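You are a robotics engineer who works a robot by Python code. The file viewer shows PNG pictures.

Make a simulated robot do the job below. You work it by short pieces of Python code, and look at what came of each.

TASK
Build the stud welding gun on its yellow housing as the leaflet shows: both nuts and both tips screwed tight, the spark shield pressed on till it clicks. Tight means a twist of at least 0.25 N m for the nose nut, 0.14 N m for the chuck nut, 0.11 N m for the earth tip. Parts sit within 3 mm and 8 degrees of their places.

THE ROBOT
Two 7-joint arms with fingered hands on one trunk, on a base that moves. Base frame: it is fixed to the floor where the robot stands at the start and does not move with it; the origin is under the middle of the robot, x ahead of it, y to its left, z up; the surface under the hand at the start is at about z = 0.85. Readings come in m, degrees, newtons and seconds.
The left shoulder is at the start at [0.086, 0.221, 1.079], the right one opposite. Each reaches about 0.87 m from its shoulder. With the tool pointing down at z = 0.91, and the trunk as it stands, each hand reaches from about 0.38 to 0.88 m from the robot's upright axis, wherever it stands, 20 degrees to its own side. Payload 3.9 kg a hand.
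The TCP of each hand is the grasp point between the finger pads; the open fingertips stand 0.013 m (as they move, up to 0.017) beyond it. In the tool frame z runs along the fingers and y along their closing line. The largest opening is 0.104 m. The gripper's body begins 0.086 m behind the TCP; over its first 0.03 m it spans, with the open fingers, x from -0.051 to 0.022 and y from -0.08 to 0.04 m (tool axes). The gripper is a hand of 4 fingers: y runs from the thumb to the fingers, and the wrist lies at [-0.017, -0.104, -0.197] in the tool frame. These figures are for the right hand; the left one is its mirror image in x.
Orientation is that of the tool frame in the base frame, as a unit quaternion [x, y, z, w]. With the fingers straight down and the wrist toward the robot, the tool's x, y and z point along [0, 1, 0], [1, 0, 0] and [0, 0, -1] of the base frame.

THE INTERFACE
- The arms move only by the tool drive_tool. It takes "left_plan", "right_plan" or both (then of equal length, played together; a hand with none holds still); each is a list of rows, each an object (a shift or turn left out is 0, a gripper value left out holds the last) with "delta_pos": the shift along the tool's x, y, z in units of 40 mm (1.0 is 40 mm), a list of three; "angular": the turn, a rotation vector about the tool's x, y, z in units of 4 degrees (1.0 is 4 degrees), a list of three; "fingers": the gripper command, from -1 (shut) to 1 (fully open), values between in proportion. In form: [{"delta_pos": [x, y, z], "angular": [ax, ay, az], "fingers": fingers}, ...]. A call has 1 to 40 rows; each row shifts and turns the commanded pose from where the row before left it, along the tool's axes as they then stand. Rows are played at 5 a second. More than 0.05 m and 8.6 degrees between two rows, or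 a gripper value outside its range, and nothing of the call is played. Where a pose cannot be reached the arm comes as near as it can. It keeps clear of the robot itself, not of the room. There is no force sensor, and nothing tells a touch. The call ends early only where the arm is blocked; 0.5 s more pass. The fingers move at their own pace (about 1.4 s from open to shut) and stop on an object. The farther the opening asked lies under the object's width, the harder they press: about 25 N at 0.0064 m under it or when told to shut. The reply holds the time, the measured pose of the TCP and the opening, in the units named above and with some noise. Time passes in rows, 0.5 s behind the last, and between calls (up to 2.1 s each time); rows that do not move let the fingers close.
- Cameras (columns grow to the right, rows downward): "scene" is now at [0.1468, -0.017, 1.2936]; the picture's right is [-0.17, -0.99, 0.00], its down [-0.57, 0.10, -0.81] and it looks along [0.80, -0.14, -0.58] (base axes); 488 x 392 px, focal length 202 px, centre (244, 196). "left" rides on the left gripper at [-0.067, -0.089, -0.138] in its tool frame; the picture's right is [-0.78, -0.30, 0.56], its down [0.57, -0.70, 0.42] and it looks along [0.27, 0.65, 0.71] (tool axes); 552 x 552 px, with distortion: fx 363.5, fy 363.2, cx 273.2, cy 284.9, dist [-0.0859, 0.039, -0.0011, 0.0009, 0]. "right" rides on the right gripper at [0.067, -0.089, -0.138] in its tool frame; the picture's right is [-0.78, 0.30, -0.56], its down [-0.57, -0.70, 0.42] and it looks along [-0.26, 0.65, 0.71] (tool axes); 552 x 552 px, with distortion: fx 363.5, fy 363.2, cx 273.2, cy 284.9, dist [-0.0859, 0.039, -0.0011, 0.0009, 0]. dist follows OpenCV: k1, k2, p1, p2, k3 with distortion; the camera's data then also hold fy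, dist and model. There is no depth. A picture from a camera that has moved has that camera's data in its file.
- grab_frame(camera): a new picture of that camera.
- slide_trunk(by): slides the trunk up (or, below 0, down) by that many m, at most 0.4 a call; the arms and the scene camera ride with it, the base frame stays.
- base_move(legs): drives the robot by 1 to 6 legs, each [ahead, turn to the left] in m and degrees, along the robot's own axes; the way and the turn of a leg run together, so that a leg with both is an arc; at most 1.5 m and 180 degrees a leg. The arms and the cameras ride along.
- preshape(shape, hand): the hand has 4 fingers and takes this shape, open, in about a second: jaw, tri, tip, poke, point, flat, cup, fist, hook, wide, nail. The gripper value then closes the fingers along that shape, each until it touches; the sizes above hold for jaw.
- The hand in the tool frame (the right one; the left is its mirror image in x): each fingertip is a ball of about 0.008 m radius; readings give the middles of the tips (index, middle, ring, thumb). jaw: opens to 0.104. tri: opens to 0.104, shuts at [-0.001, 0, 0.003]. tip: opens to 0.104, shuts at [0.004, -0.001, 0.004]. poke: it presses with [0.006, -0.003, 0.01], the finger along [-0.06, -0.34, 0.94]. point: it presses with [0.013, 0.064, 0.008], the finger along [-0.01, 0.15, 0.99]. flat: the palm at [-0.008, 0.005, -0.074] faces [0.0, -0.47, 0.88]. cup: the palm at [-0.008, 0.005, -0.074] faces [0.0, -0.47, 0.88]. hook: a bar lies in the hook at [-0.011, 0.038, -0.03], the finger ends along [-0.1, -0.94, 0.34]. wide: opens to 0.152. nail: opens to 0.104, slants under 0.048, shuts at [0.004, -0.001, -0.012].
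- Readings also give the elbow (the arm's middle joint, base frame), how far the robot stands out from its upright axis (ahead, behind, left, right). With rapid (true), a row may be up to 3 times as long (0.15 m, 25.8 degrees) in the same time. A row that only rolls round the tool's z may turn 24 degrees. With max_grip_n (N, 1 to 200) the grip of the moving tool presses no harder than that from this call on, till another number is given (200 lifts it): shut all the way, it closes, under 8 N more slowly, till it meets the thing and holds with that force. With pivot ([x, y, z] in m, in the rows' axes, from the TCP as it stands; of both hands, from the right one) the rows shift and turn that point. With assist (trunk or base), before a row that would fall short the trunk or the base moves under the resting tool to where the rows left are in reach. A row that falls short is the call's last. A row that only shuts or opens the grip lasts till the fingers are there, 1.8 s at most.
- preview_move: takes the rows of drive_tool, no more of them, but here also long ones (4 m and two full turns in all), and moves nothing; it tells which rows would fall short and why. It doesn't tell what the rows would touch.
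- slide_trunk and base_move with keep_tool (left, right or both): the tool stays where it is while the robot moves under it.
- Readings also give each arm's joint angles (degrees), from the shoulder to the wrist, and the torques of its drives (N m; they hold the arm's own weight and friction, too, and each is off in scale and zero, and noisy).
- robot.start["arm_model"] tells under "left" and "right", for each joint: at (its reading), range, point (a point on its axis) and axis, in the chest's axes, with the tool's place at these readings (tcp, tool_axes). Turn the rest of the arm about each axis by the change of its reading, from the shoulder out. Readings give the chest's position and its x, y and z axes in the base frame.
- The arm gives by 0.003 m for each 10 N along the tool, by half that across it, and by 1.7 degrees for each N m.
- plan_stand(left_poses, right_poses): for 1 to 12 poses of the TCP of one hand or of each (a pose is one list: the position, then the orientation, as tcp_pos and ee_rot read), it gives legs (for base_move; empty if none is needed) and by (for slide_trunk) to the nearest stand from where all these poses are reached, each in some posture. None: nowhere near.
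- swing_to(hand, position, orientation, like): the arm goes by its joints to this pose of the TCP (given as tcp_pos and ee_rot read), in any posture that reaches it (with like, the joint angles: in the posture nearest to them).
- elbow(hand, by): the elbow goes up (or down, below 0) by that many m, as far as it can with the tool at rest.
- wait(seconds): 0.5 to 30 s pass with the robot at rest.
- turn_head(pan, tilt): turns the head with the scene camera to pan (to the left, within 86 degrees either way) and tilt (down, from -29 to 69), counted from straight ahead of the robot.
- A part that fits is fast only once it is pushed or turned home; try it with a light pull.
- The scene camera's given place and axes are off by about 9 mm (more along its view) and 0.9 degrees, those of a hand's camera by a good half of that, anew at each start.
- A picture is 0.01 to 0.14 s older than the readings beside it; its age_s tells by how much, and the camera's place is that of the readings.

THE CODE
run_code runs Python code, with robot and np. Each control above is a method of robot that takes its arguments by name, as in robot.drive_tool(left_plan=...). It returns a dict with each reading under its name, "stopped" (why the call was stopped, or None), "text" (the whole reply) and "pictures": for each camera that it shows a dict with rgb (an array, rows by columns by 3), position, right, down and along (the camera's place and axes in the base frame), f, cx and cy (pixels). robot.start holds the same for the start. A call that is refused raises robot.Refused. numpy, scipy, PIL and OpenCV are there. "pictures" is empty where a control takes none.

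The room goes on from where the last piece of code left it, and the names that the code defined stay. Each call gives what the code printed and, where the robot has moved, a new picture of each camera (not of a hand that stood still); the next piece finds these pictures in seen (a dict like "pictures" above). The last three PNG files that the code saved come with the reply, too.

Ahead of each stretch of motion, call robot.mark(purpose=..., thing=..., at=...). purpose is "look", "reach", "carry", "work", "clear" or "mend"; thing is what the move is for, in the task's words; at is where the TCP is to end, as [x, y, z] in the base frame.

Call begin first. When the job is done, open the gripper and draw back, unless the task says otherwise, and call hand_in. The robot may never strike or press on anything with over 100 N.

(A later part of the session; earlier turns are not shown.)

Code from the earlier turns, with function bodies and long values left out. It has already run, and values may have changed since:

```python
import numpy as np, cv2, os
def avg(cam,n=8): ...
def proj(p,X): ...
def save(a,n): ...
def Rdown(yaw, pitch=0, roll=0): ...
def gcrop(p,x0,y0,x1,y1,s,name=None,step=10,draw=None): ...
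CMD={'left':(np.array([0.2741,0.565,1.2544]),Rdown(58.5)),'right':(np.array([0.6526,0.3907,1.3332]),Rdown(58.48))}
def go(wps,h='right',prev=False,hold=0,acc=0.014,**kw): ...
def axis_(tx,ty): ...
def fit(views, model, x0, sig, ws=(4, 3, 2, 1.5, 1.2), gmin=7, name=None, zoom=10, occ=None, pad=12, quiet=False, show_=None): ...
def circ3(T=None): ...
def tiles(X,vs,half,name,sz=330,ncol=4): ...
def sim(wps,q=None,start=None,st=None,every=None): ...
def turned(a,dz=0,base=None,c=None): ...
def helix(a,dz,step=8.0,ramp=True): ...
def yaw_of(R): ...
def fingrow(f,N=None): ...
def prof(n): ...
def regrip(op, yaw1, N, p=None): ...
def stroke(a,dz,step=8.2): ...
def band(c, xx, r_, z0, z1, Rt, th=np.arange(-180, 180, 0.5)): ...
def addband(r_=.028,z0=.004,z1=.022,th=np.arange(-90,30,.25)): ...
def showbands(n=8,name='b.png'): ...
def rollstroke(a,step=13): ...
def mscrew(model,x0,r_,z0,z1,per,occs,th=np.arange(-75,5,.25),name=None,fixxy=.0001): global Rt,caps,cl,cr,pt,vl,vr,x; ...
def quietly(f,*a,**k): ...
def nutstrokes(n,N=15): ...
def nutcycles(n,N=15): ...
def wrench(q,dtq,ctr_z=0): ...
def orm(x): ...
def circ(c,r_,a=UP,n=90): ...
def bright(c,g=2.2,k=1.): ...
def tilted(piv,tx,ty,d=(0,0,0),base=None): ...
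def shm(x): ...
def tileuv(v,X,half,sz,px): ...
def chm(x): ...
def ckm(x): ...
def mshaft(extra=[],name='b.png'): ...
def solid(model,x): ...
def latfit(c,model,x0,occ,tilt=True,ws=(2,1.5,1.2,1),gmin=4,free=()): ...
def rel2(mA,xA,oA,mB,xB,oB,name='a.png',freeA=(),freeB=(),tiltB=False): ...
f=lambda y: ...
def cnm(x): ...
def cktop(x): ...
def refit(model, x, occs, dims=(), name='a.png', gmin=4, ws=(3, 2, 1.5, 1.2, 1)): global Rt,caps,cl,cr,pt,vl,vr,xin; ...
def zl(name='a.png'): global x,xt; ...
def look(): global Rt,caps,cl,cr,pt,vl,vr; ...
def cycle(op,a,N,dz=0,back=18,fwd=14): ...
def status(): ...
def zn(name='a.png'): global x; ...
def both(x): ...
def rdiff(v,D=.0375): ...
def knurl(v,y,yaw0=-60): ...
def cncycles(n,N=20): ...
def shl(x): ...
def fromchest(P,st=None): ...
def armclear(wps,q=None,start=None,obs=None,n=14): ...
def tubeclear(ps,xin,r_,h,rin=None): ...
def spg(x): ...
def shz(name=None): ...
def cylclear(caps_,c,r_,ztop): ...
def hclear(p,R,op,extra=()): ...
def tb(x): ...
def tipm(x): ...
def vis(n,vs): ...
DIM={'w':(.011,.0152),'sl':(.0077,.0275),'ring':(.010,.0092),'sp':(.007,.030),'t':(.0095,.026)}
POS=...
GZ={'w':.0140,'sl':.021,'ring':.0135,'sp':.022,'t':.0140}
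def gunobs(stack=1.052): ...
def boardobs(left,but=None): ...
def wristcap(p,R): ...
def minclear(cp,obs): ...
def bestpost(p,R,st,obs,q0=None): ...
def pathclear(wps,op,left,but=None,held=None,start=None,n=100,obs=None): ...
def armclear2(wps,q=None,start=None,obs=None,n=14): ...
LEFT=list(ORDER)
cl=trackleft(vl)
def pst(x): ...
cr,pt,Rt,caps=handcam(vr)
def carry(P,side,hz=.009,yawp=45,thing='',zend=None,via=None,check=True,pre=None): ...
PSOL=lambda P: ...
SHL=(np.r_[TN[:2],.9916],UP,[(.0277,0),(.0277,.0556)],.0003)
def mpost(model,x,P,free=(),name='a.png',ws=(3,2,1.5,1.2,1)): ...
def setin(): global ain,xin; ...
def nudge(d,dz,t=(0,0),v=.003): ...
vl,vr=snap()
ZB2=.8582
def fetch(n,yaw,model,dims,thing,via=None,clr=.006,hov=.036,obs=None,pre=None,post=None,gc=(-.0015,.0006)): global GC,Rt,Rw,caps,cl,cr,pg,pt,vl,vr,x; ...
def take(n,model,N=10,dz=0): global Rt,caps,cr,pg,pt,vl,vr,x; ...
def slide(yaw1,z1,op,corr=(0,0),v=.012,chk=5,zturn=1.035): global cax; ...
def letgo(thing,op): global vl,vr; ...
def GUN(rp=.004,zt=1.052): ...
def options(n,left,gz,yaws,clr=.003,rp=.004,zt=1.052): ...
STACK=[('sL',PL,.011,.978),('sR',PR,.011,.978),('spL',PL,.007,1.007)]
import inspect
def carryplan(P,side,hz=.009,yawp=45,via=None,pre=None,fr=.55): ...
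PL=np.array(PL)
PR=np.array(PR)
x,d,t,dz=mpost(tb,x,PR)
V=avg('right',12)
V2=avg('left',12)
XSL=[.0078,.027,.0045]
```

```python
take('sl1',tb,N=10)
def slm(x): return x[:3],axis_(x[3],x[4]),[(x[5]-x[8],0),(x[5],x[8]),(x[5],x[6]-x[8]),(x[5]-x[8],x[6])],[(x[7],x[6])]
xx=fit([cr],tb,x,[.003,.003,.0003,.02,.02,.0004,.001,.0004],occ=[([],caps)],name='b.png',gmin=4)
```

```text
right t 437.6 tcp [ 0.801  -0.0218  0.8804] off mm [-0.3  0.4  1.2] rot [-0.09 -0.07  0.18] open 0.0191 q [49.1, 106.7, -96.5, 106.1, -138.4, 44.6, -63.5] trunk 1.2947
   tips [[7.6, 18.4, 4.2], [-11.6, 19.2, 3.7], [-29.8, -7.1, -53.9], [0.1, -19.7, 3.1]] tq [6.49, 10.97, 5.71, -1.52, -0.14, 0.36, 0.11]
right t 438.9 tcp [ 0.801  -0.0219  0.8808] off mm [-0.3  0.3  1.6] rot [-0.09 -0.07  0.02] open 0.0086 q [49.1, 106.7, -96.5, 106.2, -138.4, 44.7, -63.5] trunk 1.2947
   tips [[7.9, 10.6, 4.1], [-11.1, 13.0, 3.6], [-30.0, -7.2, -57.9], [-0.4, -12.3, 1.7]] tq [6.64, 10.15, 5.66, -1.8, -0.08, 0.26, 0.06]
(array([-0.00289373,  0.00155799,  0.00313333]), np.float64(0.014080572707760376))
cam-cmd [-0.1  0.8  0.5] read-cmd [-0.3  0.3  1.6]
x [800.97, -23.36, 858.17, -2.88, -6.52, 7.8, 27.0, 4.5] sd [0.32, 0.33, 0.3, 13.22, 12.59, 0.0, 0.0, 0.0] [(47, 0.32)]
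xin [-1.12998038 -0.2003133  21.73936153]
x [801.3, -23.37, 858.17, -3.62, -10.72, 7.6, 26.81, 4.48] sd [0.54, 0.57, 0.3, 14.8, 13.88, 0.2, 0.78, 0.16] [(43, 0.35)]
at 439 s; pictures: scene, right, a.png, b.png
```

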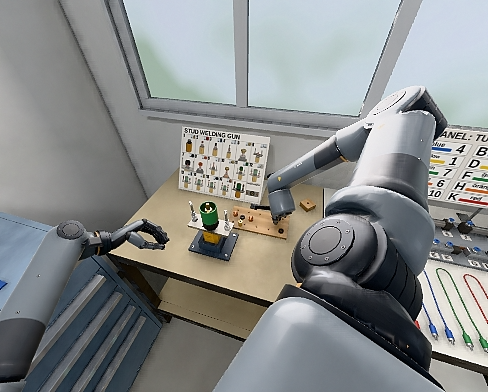

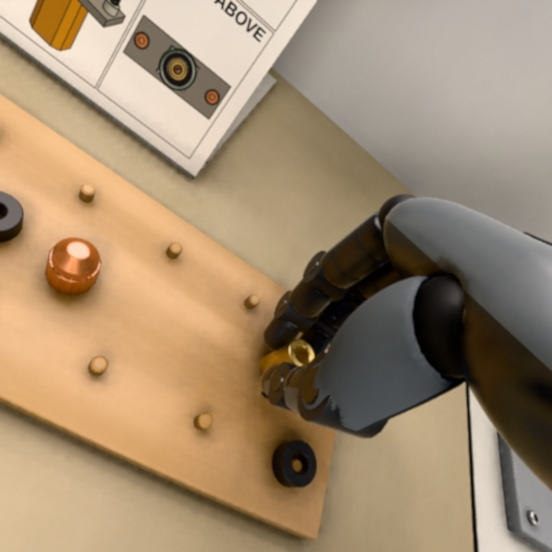

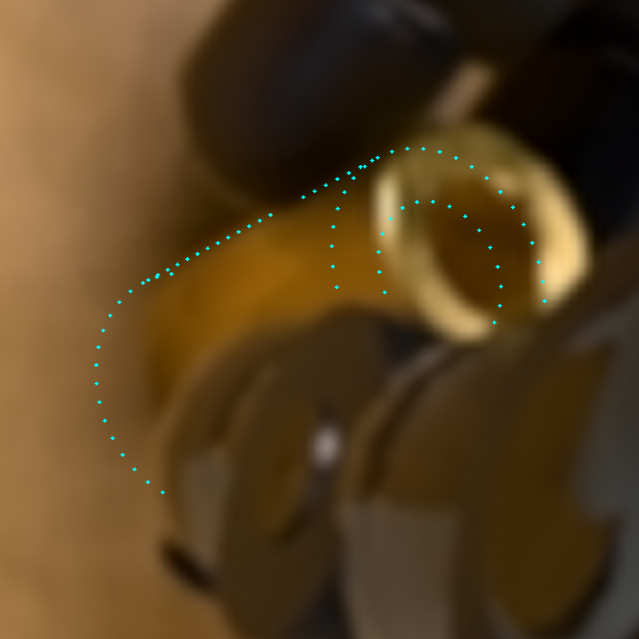

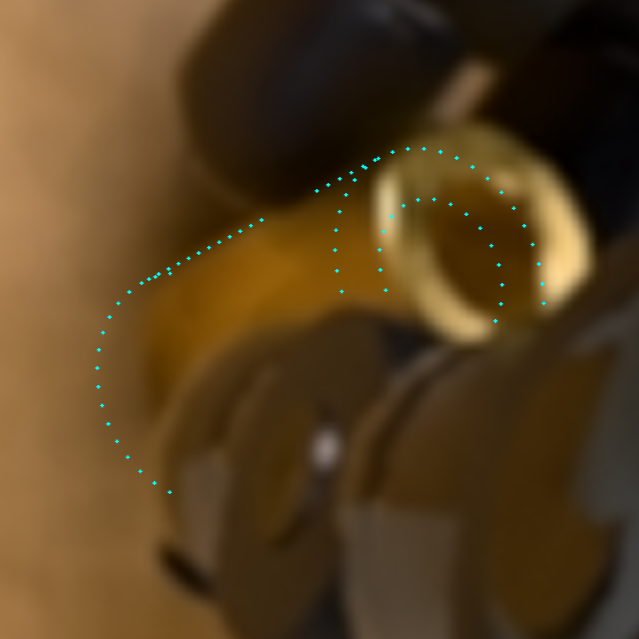

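```python
x0=x.copy(); x0[2]+=.004; x0[5]=.0076
xx=fit([cr],tb,x0,[.003,.003,.004,.03,.03,.0003,.0005,.0003],occ=[([],caps)],name='b.png',gmin=4,ws=(4,3,2,1.5,1.2))
print(Rt.T@(xx[:3]-pt)*1e3)
look()
tiles(xx[:3]+[0,0,.012],[vl,vr],.03,'a.png',sz=600)
```

```text
x [802.39, -24.56, 861.29, -9.91, 1.46, 7.64, 26.8, 4.19] sd [1.11, 1.28, 2.13, 13.19, 10.83, 0.17, 0.44, 0.11] [(72, 0.27)]
[-2.06929443  1.40219757 18.62487417]
no landmarks
tool-cmd [-0.12  0.81  0.53] [-0.11 -0.06  0.04]
at 439 s; pictures: b.png, a.png
```

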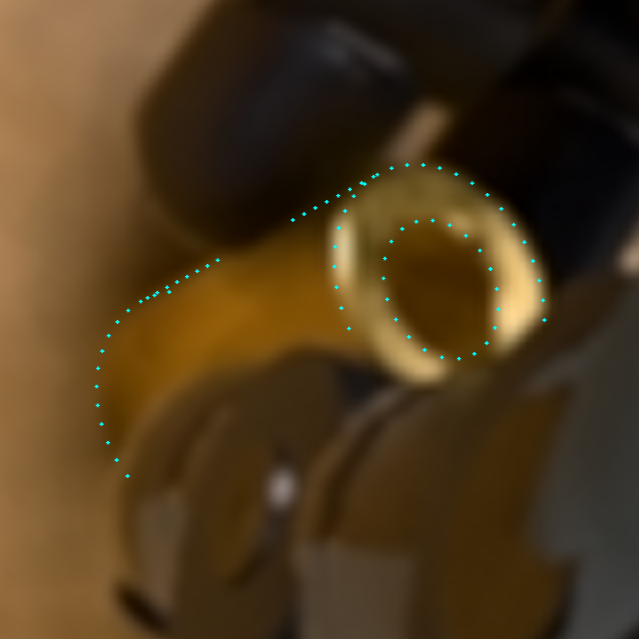

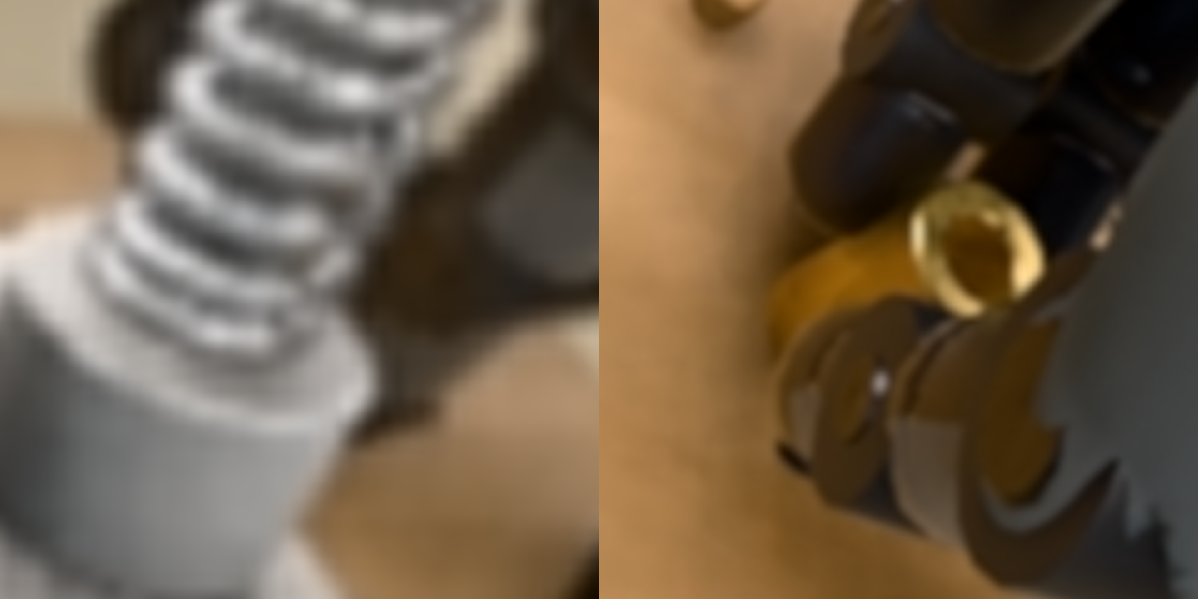

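```python
x=xx.copy(); x[5:]=[.00765,.0268,.0043]; xin=np.array([-.0022,.0013,.0187]); ain=np.array([0,0,-1.])
r=carry(PR,'R',thing='brass sleeve',via=[.745,.07],zend=1.027)
x,d,t,dz=mpost(tb,x,PR)
```

```text
end q [  52  124  -69  130 -108   37 -126] least margin 13 j2 at 40/72 max err 0.0000 min|q6| 37
{'shield': 24, 'chuck': 32, 'PR': 0, 'leaf': 100} 108
right t 442.2 tcp [0.6664 0.1518 1.0792] off mm [-2.3  0.6  0.5] rot [-0.18 -0.42 -0.03] open 0.0077 q [65.7, 125.1, -79.8, 131.2, -106.7, 40.8, -129.2] trunk 1.295
   tips [[7.9, 10.6, 4.1], [-11.1, 13.0, 3.6], [-30.5, -4.0, -64.3], [0.4, -10.7, 1.6]] tq [5.76, 5.77, 6.82, -2.02, 0.4, -0.45, 0.09]
tool-cmd [-1.39  0.67  0.24] [-0.25 -0.41 -0.06]
joint [ 669.91  150.45 1059.24] tilt [2.23 3.01] in tool [-2.69  0.75 19.72]
lateral [-0.31 -0.27] -> off [-0.16 -0.29] tilt [4.35 3.2 ] dz [7.44 8.68] target [669.86 150.72] [1051.74 1050.61]
at 442 s; pictures: scene, right, a.png
```

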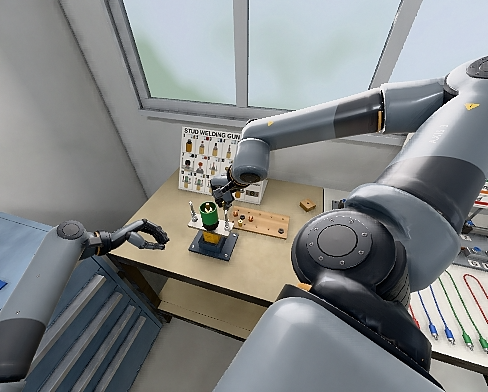

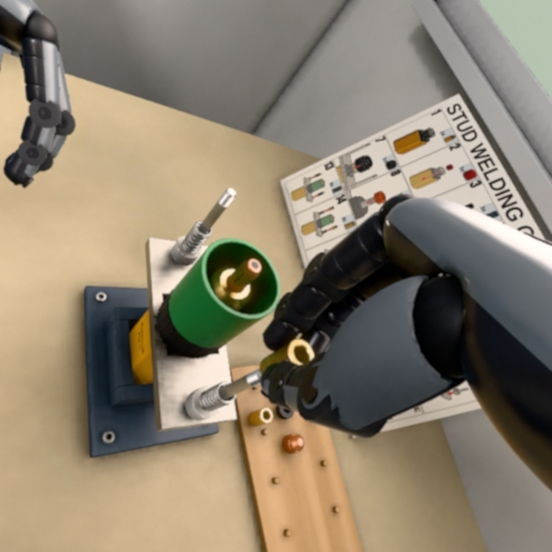

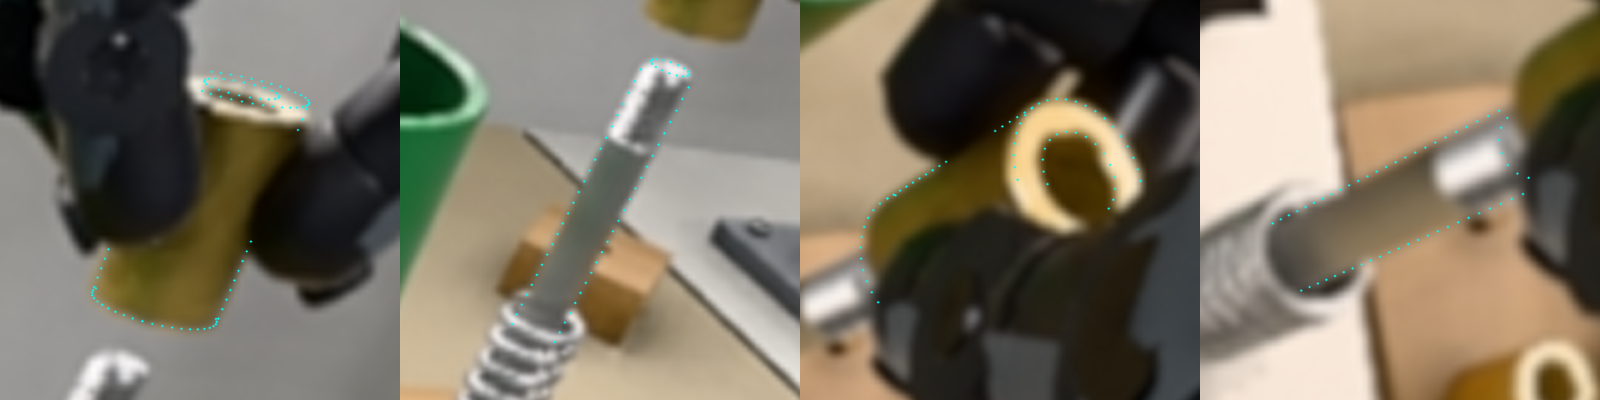

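```python
x2=x.copy(); x2[6]=.0257
x2=fit([cl,cr],tb,x2,[.0015,.0015,.002,.06,.06,.0003,.001,.0003],ws=(2,1.5,1.2,1),gmin=4,occ=[([PSOL(PR),SHL],caps)]*2,name='b.png')
d,t,dz=rel2(tb,x2,[PSOL(PR),SHL],pst,np.r_[PR,0,0,.00385,.0008],[solid(tb,x2),SHL],name='a.png')
```

```text
x [671.2, 150.18, 1059.25, 20.69, 47.21, 8.23, 25.4, 4.32] sd [0.14, 0.11, 0.11, 7.34, 5.83, 0.08, 0.13, 0.12] [(86, 0.24), (57, 0.18)]
lateral [ 0.5  -0.64] -> off [ 1.09 -0.54] tilt [1.62 2.59] dz [7.48 8.75] target [669.85 150.73] [1051.74 1050.58]
at 442 s; pictures: b.png, a.png
```

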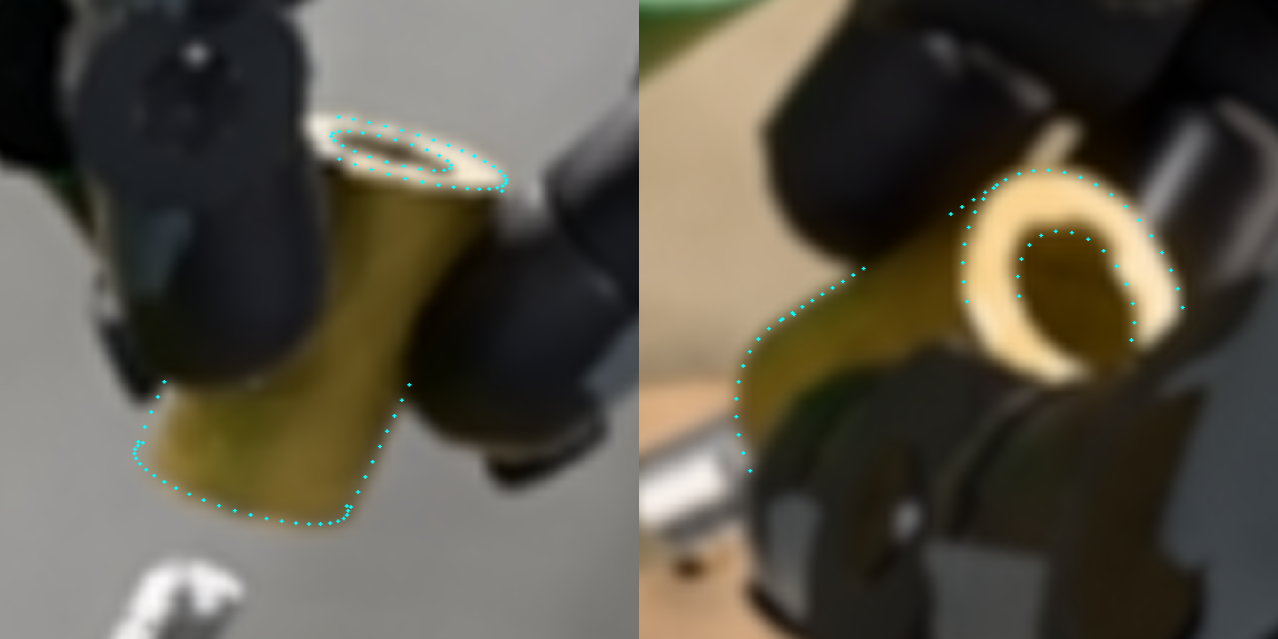

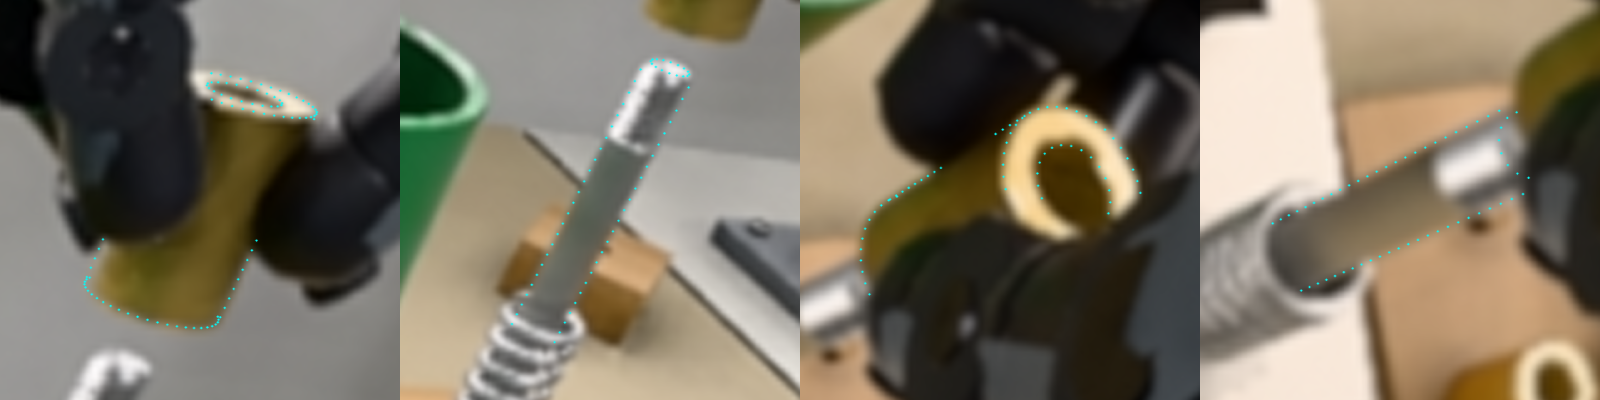

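```python
print(circ3())
V=avg('left',24)
u=proj(cl,x2[:3]+[0,0,.008])
x0_,y0_=int(u[0]-22),int(u[1]-24)
im=V['rgb'][y0_:y0_+52,x0_:x0_+44].astype(np.float32)
Y=im@[.299,.587,.114]; C=im[...,0]-im[...,2]
def up(a,lo,hi): return np.dstack([np.clip((cv2.resize(a.astype(np.float32),None,fx=12,fy=12,interpolation=cv2.INTER_CUBIC)-lo)/(hi-lo)*255,0,255).astype(np.uint8)]*3)
save(np.hstack([np.clip(cv2.resize(im,None,fx=12,fy=12,interpolation=cv2.INTER_CUBIC),0,255).astype(np.uint8),up(Y,60,190),up(C,-10,100)]),'a.png')
np.set_printoptions(linewidth=220)
print(np.round(Y[26:33,8:32]).astype(int)); print(np.round(C[26:33,8:32]).astype(int))
```

```text
(array([-0.00278825,  0.00239304,  0.0031    ]), np.float64(0.0134756350007735))
[[ 40  84 130 102  76  63  55  56  57  58  55  56  53  55  57  59  64  72  77  80  81  79  75  67]
 [ 93 123 142 119  98  81  67  67  64  62  59  60  62  66  67  70  73  77  79  81  81  79  73  65]
 [140 146 133 113  99  86  75  72  67  64  63  63  66  69  70  74  77  80  81  83  81  78  71  63]
 [150 147 125 106  96  87  79  74  69  68  66  65  68  70  73  79  81  83  84  84  81  77  71  64]
 [150 141 121 102  94  87  81  80  74  70  69  69  70  73  79  84  85  87  87  86  82  77  72  65]
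 [148 137 123 104  94  89  87  89  79  73  72  73  75  80  86  90  90  91  89  87  83  78  74  69]
 [144 133 124 110  98  94  92  91  85  79  78  80  83  87  91  94  93  93  91  88  83  79  74  77]]
[[ 8 12 22 34 42 43 41 40 39 40 41 42 46 51 56 59 62 64 67 69 70 70 68 64]
 [ 9 17 32 48 58 59 57 54 53 53 52 53 55 58 60 63 65 66 68 69 70 69 66 63]
 [11 24 42 60 69 70 67 64 63 62 60 60 60 61 63 65 66 68 70 70 70 69 66 60]
 [15 31 52 69 76 76 73 70 67 65 64 62 62 64 65 67 69 70 71 71 70 68 64 57]
 [20 40 61 74 78 78 75 72 69 66 64 64 65 66 67 69 71 72 72 72 71 67 63 52]
 [28 49 69 79 81 79 77 74 71 67 66 66 66 68 70 72 72 73 72 72 71 67 60 47]
 [33 56 74 82 83 81 78 75 72 69 67 67 68 70 72 73 74 73 73 72 70 66 56 42]]
at 442 s; pictures: a.png
```

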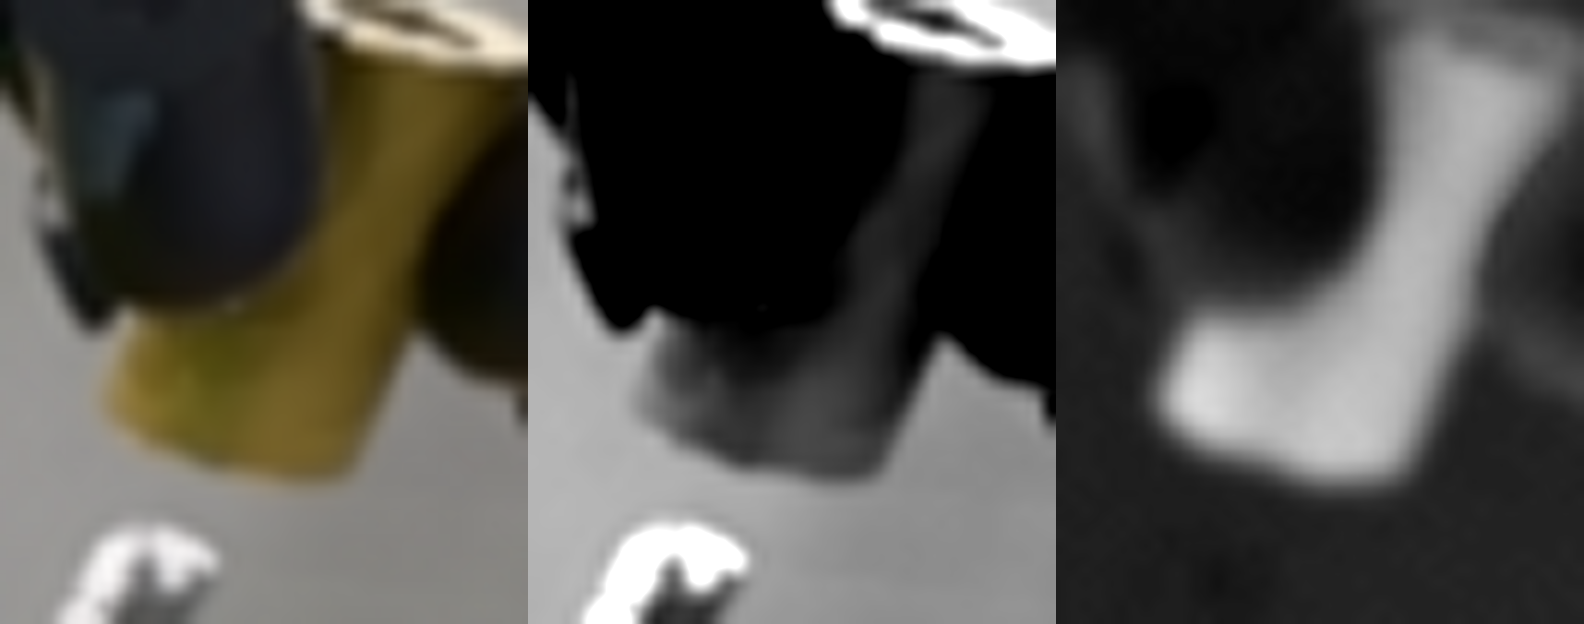

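```python
def chroma(c):
    c=dict(c); im=c['rgb'].astype(np.float32); C=np.clip((im[...,0]-im[...,2])*2+20,0,255); c['rgb']=np.dstack([C]*3); 
    for k in list(c):
        if k.startswith('_'): del c[k]
    return c
print(cl.keys())
x=x2.copy(); x[5:]=[.008,.0256,.0043]
d,t,dz=rel2(tb,x,[PSOL(PR),SHL],pst,np.r_[PR,0,0,.00385,.0008],[solid(tb,x),SHL],name='a.png')
a,l,i1=latfit(chroma(cl),tb,x,([PSOL(PR),SHL],caps),free=[(5,.0004)]); print(a*1e3,l@(a[:2]-[.66985,.15073])*1e3,np.degrees(l@a[3:5])); save(i1,'b.png')
```

```text
dict_keys(['position', 'right', 'down', 'along', 'f', 'cx', 'cy', 'fy', 'dist', 'model', 'age_s', 'rgb', 'rgbf', 'poss'])
lateral [ 0.16 -0.39] -> off [ 0.5  -0.35] tilt [1.92 2.66] dz [7.37 8.66] target [669.85 150.73] [1051.74 1050.58]
[ 670.55982622  149.64597976 1059.06498697   31.61024535   56.28410419    7.69490816   25.6           4.3       ] -0.14723793988134562 3.454377180691093
at 442 s; pictures: a.png, b.png
```

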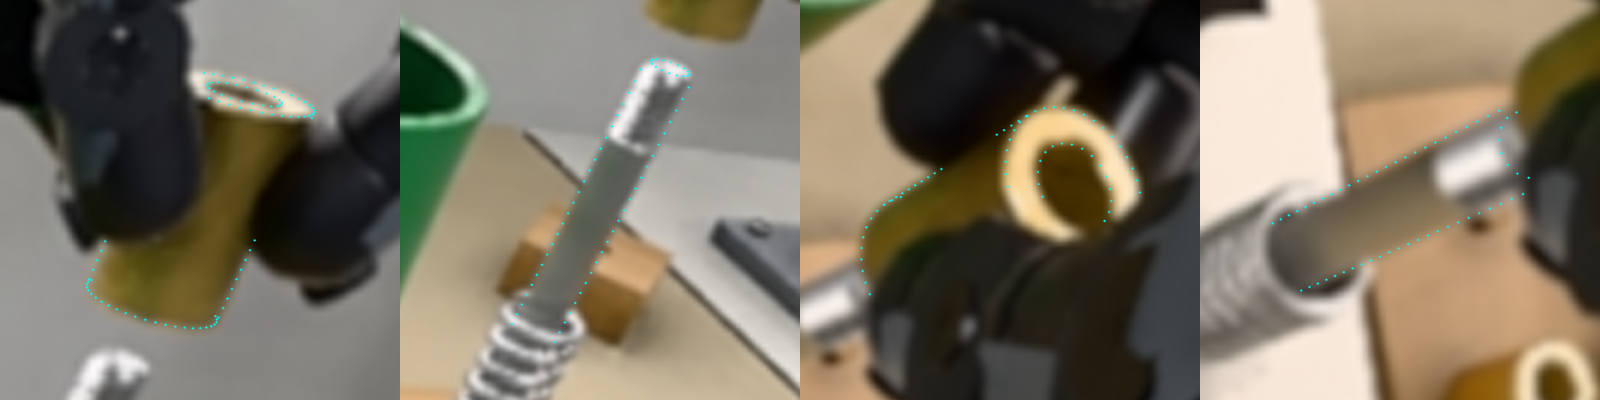

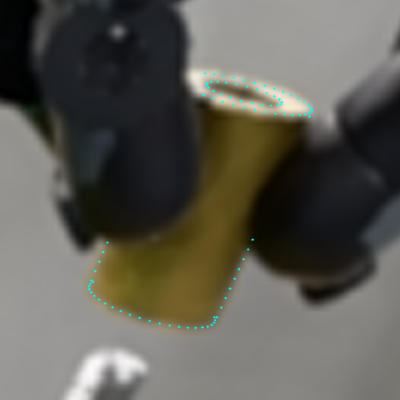

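```python
x[5]=.0079; x[3:5]=t; x[:2]=np.array([.66985,.15073])+[.0004,-.00035]; setin()
nudge(np.array([.0002,-.0003]),.0045,t=t*.9)
x,d,t,dz=mpost(tb,x,PR)
```

```text
right t 443.4 tcp [0.6657 0.1521 1.0748] off mm [-2.2  1.4  0.6] rot [-0.05 -0.11  0.07] open 0.0088 q [65.1, 126.1, -80.7, 133.1, -112.1, 37.7, -124.4] trunk 1.295
   tips [[7.9, 9.7, 3.4], [-10.7, 12.5, 3.2], [-30.5, -4.0, -64.3], [0.0, -12.1, 1.6]] tq [5.34, 5.02, 7.09, -2.42, 0.33, -0.5, 0.11]
tool-cmd [-1.01  0.79 -0.26] [-0.08 -0.25 -0.07]
joint [ 671.17  150.92 1054.67] tilt [-1.56 -0.8 ] in tool [-3.49  1.57 19.31]
lateral [0.48 0.06] -> off [0.51 0.13] tilt [-0.76 -0.98] dz [2.9  3.23] target [669.79 150.7 ] [1051.69 1051.5 ]
at 443 s; pictures: scene, right, a.png
```

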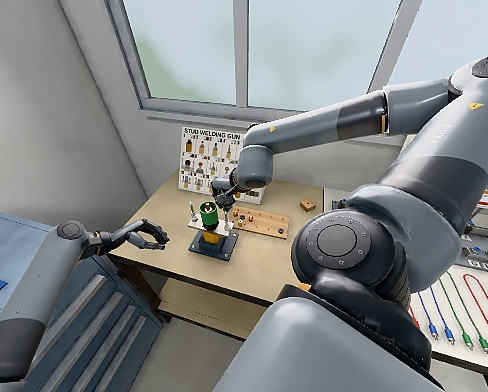

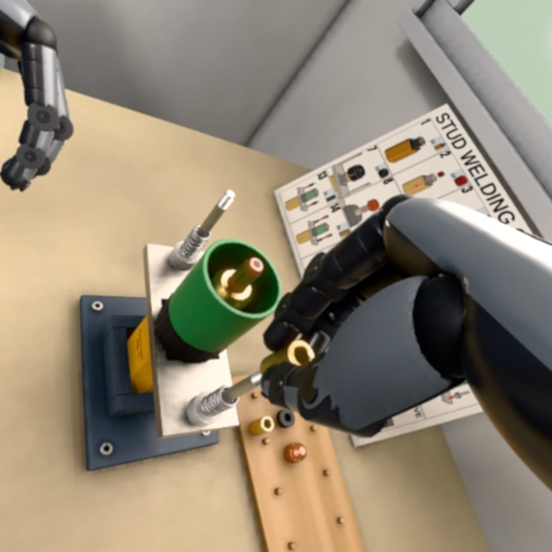

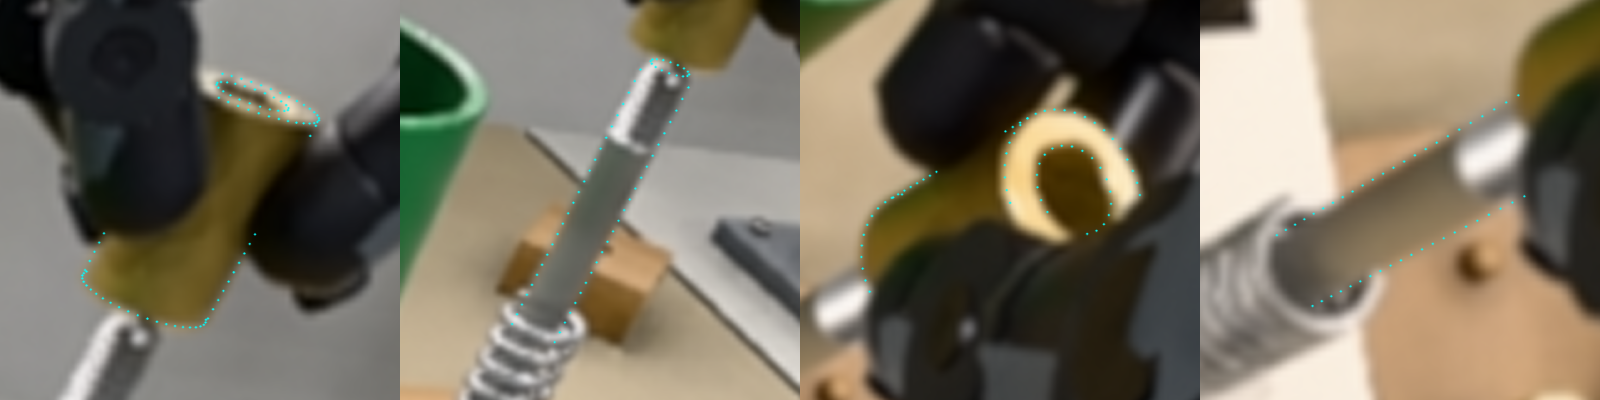

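```python
nudge(np.array([.0001,.0001]),.009)
x,d,t,dz=mpost(tb,x,PR)
```

```text
right t 444.5 tcp [0.6667 0.1516 1.066 ] off mm [-1.1  1.   0.8] rot [-0.2  -0.17  0.07] open 0.0083 q [64.4, 125.1, -81.1, 132.9, -114.3, 37.3, -122.4] trunk 1.295
   tips [[7.9, 9.7, 3.4], [-11.5, 13.0, 4.1], [-30.5, -4.0, -64.3], [0.1, -12.2, 4.3]] tq [5.49, 5.3, 6.7, -2.06, 0.25, -0.46, 0.11]
tool-cmd [-0.94  1.02 -0.08] [-0.07 -0.19 -0.08]
joint [ 670.91  150.99 1045.69] tilt [-1.26 -0.85] in tool [-3.39  1.37 19.46]
lateral [0.55 0.27] -> off [0.44 0.34] tilt [ 0.37 -0.86] dz [-5.87 -5.74] target [669.93 150.63] [1051.5 1051.5]
at 445 s; pictures: scene, right, a.png
```

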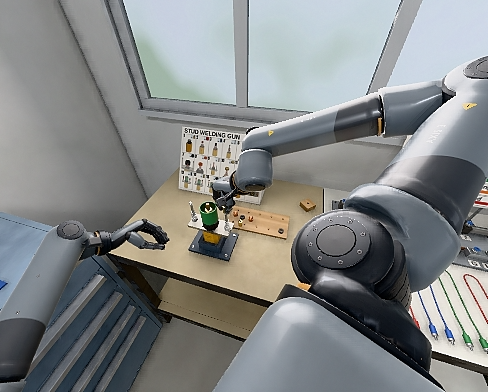

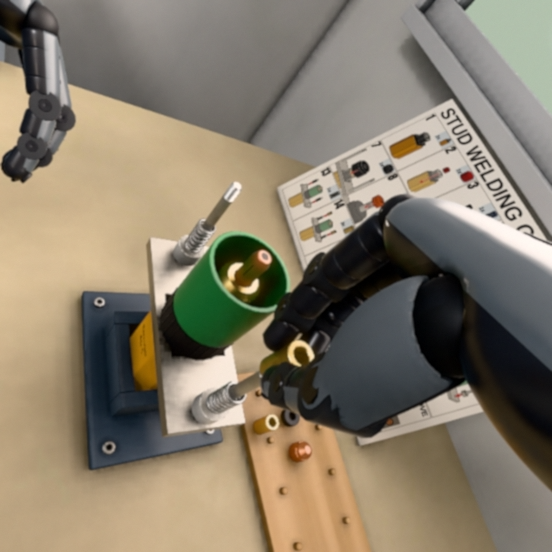

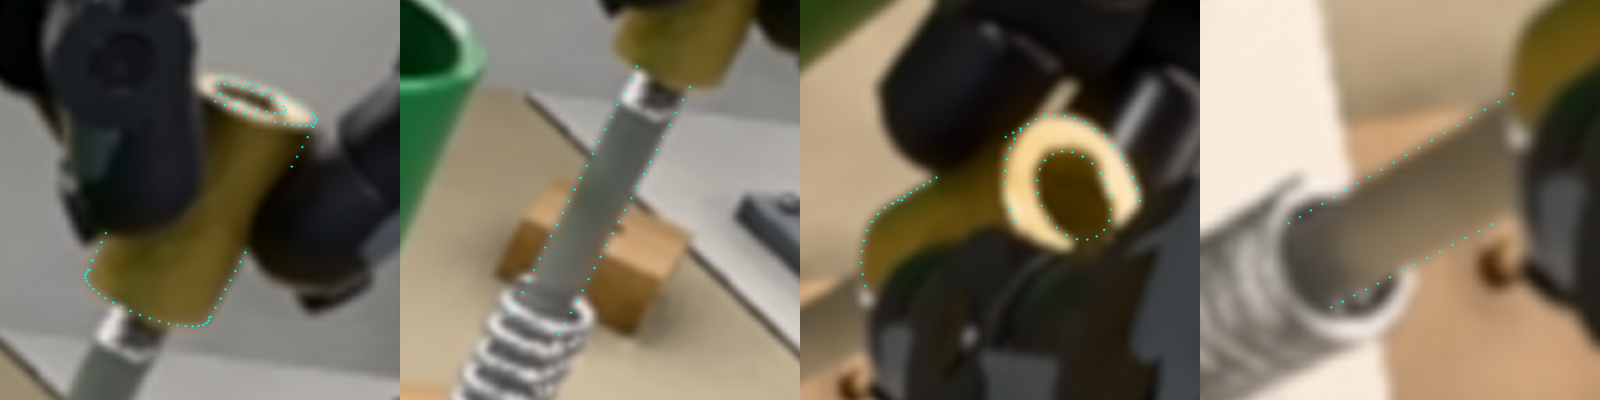

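```python
r=slide(-10,1.0263,.018,corr=(-.0003,-.0002))
look(); status()
tiles(np.r_[PR[:2],1.015],[vl,vr],.05,'a.png',sz=600)
```

```text
clear 10.4 open {'shield': np.float64(15.4), 'chuck': np.float64(36.2), 'PL': np.float64(99.9), 'PR': np.float64(5.3)}
end q [  61   98  -73  127 -125   88  -62] least margin 9 j4 at 19/60 max err 0.0000 min|q6| 37
right t 446.8 tcp [0.6672 0.155  1.0275] off mm [-2.5  1.6  1.2] rot [ 0.18 -0.23 -0.23] open 0.0079 q [66.5, 97.5, -79.7, 127.1, -125.1, 87.8, -59.6] trunk 1.2989
   tips [[7.9, 9.7, 3.4], [-12.0, 13.2, 2.7], [-30.5, -4.0, -64.3], [0.1, -12.2, 4.3]] tq [9.42, 6.09, 6.59, -0.42, 0.2, 0.15, 0.0]
tool-cmd [-1.55  0.67  0.43] [ 0.03 -0.14 -0.23]
  t 446.8 tips x [  7.9 -12.    0.1] y [  9.7  13.2 -12.2] yaw lag -0.23 tq [-0.42, 0.2, 0.15, 0.0] dz 0.4
at 447 s; pictures: scene, right, a.png
```

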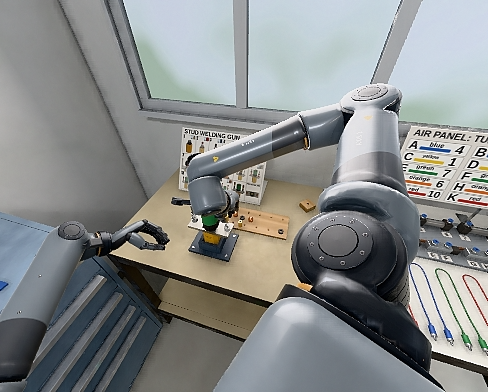

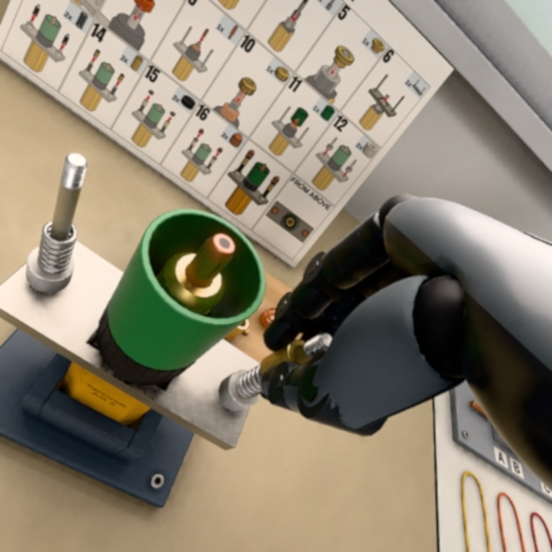

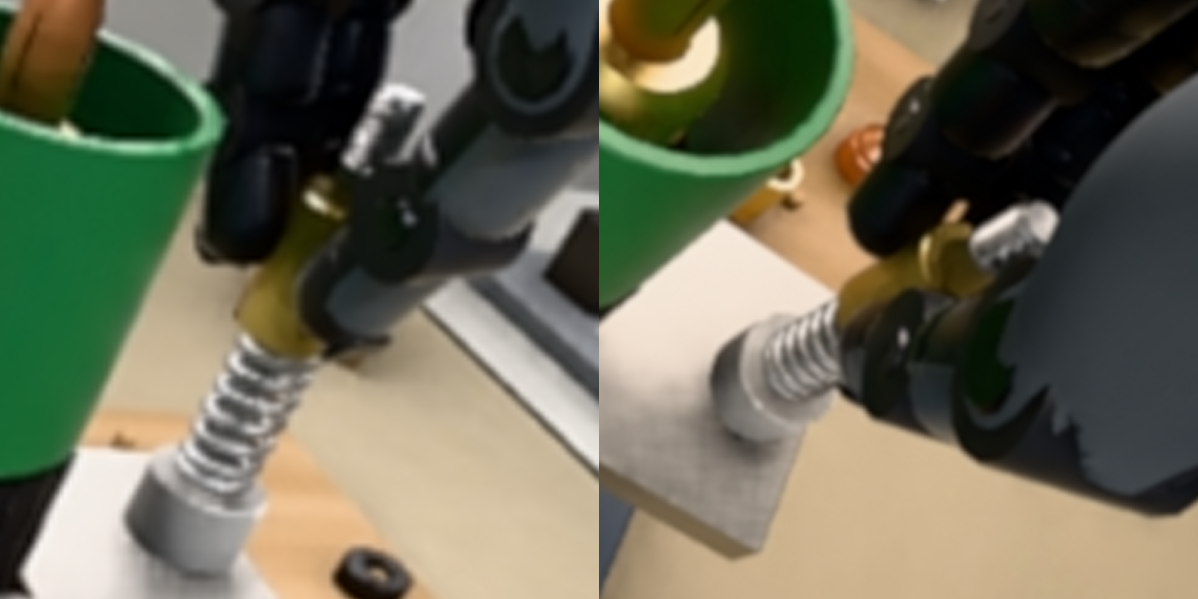

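```python
letgo('brass sleeve',.019)
import shutil; shutil.copy('a.png','c.png')
STACK.append(('slR',PR,.008,1.033))
XSL=[.0079,.0256,.0043]
p0,R0=CMD['right']; Rw_=Rdown(-118); pg_=np.r_[POS['sl2'],ZB2+GZ['sl']]
for via in ([.755,.12],[.77,.11],[.775,.13]):
    zt=1.093
    w=[dict(p=np.r_[p0[:2],zt-.022],R=R0,v=.025,r=.008),dict(p=np.r_[p0[:2]+[.008,0],zt],R=R0,v=.035,r=.015),dict(p=np.r_[via,zt-.006],R=Rdown(-10+(-108)*.6),r=.05),dict(p=pg_+[0,0,.10],R=Rw_,r=.035),dict(p=pg_+[0,0,.036],R=Rw_,v=.025)]
    o=gunobs()[:2]+[('PL',PL,.004,1.052),('PR',PR,.004,1.052)]+STACK+gunobs()[4:]+boardobs(LEFT,'sl2')
    sim(w+[dict(p=pg_,R=Rw_)]); print(pathclear(w[1:],.026,LEFT,obs=o,start=(w[0]['p'],R0)),armclear2(w+[dict(p=pg_,R=Rw_)],obs=o[:4]+STACK))
```

```text
end q [ 54  66 -83  51 -83  97  -9] least margin 4 j6 at 41/72 max err 0.0000 min|q6| 88
{'shield': 24, 'chuck': 37, 'PR': 14, 'slR': 28, 'plate': 27, 't1': 35, 't2': 34, 'leaf': 144} 37
end q [ 54  66 -83  51 -83  97  -9] least margin 5 j6 at 42/72 max err 0.0000 min|q6| 88
{'shield': 24, 'chuck': 37, 'PR': 14, 'slR': 28, 'plate': 27, 't1': 35, 't2': 34, 'leaf': 144} 37
end q [ 54  66 -83  51 -83  97  -9] least margin 4 j6 at 42/72 max err 0.0000 min|q6| 88
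{'shield': 24, 'chuck': 37, 'PR': 14, 'slR': 28, 'plate': 27, 't1': 35, 't2': 34, 'leaf': 144} 37
at 448 s; pictures: scene, right, a.png, c.png
```

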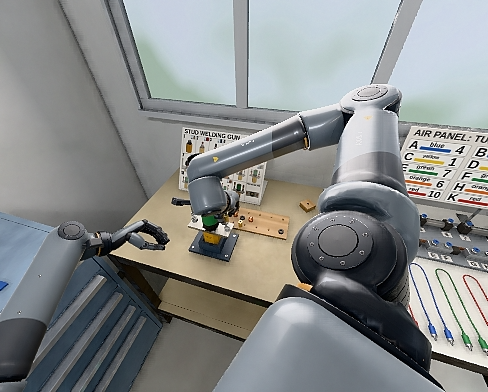

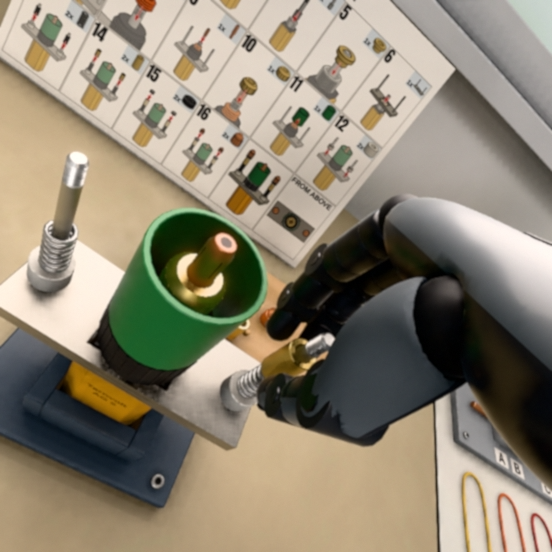

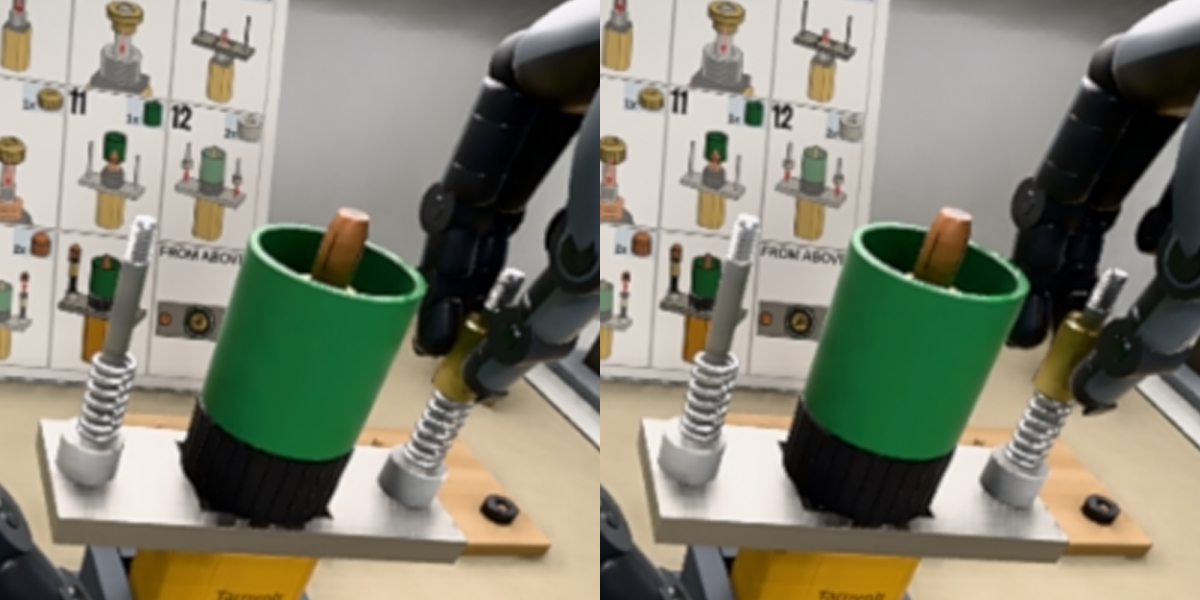

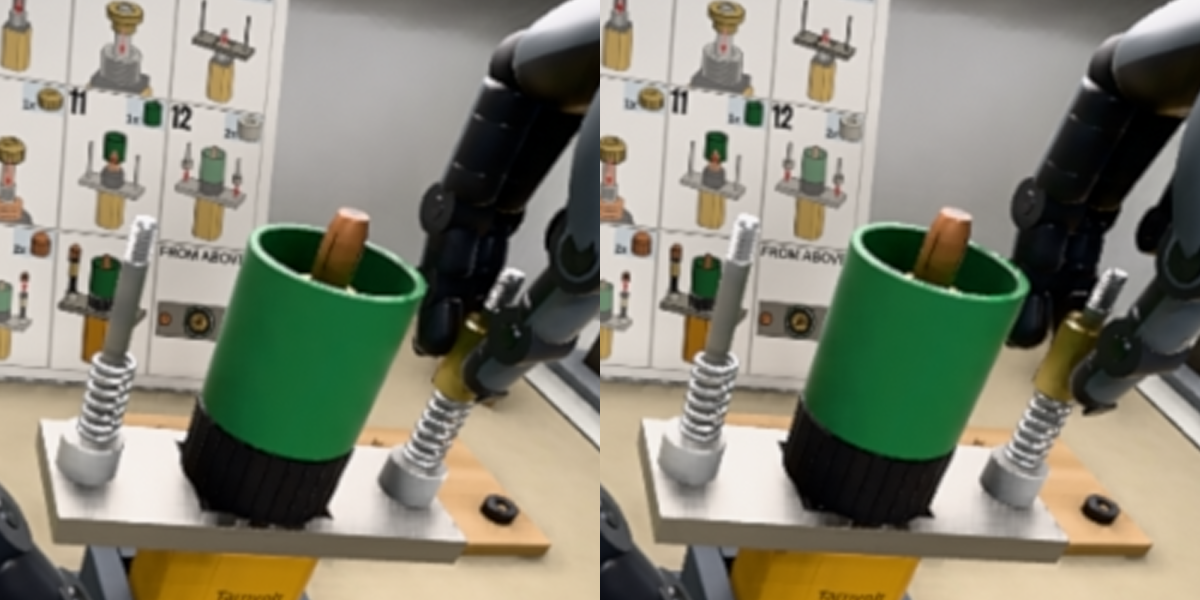

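```python
for via,fr,zz in (([.77,.11],.6,1.087),([.77,.10],.45,1.08),([.765,.10],.75,1.09)):
    w=[dict(p=np.r_[p0[:2],zt-.022],R=R0,v=.025,r=.008),dict(p=np.r_[p0[:2]+[.008,0],zt],R=R0,v=.035,r=.015),dict(p=np.r_[via,zz],R=Rdown(-10+(-108)*fr),r=.05),dict(p=pg_+[0,0,.10],R=Rw_,r=.035),dict(p=pg_+[0,0,.036],R=Rw_,v=.025)]
    sim(w+[dict(p=pg_,R=Rw_)]); print(pathclear(w[1:],.026,LEFT,obs=o,start=(w[0]['p'],R0)),armclear2(w+[dict(p=pg_,R=Rw_)],obs=o[:4]+STACK))
    r=go(w+[dict(p=pg_,R=Rw_)],prev=True)
```

```text
end q [ 54  66 -83  51 -83  97  -9] least margin 5 j6 at 42/72 max err 0.0000 min|q6| 88
{'shield': 24, 'chuck': 37, 'PR': 14, 'slR': 28, 'plate': 27, 't1': 35, 't2': 34, 'leaf': 144} 37
PREVIEW 22 rows: every row is in reach
right fingertips at the last pose, as now bent (base frame): [[0.771, 0.107, 0.875], [0.754, 0.116, 0.875], [0.749, 0.146, 0.935], [0.78, 0.142, 0.876]]
end q [ 54  66 -83  51 -83  97  -9] least margin 8 j6 at 46/72 max err 0.0000 min|q6| 88
{'shield': 24, 'chuck': 37, 'PR': 14, 'slR': 28, 'plate': 27, 't1': 35, 't2': 34, 'leaf': 144} 37
PREVIEW 22 rows: every row is in reach
right fingertips at the last pose, as now bent (base frame): [[0.771, 0.107, 0.875], [0.754, 0.116, 0.875], [0.749, 0.146, 0.935], [0.78, 0.142, 0.876]]
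end q [ 55  66 -83  51 -82  97  -9] least margin 3 j6 at 42/72 max err 0.0000 min|q6| 88
{'shield': 24, 'chuck': 37, 'PR': 14, 'slR': 28, 'plate': 27, 't1': 35, 't2': 34, 'leaf': 144} 37
PREVIEW 22 rows: every row is in reach
right fingertips at the last pose, as now bent (base frame): [[0.771, 0.107, 0.875], [0.754, 0.116, 0.875], [0.749, 0.146, 0.935], [0.78, 0.142, 0.876]]
at 448 s; pictures: scene
```

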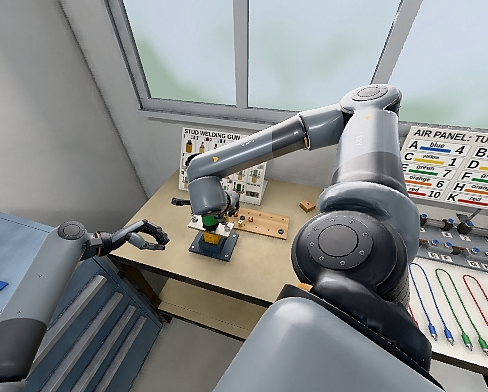

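```python
src=inspect.getsource(fetch).replace("gc=(-.0015,.0006)):","gc=(-.0015,.0006),fr=.6,dzv=.006):").replace("np.r_[via,zt-.006],R=Rdown(y0+(yaw-y0)*.6)","np.r_[via,zt-dzv],R=Rdown(y0+(yaw-y0)*fr)")
exec(src,globals()); FETCHSRC=src
POS['sl2']=(.772,.125); DIM['sl']=(.008,.0265)
fetch('sl2',-118,tb,XSL,'brass sleeve',via=[.77,.10],gc=(-.0018,.001),fr=.45,dzv=.013)
```

```text
end q [ 54  66 -83  51 -83  97  -9] least margin 7 j6 at 47/72 max err 0.0000 min|q6| 88
{'shield': 24, 'chuck': 37, 'PR': 14, 'slR': 28, 'plate': 28, 't1': 34, 't2': 34, 'leaf': 144} arm 37
right t 452.6 tcp [0.772  0.1261 0.9141] off mm [-2.1  1.1 -1.1] rot [-0.06 -0.22  0.23] open 0.0227 q [56.1, 69.6, -81.7, 56.5, -83.1, 99.8, -7.5] trunk 1.2955
   tips [[9.6, 19.5, 4.3], [-10.9, 20.0, 3.7], [-29.3, -7.1, -54.4], [-0.5, -20.1, 2.6]] tq [14.44, 10.56, 6.36, -1.66, 0.6, 0.63, 0.07]
cam-cmd [-0.7 -0.6 -0.7] read-cmd [-2.1  1.1 -1.1]
x [772.53, 124.32, 858.21, 0.0, 0.0, 7.9, 25.6, 4.3] sd [0.22, 0.16, 0.3, 0.0, 0.0, 0.0, 0.0, 0.0] [(54, 0.55)]
forearm now (np.float64(0.05544467162742182), 'shield')
at 453 s; pictures: scene, right, a.png
```

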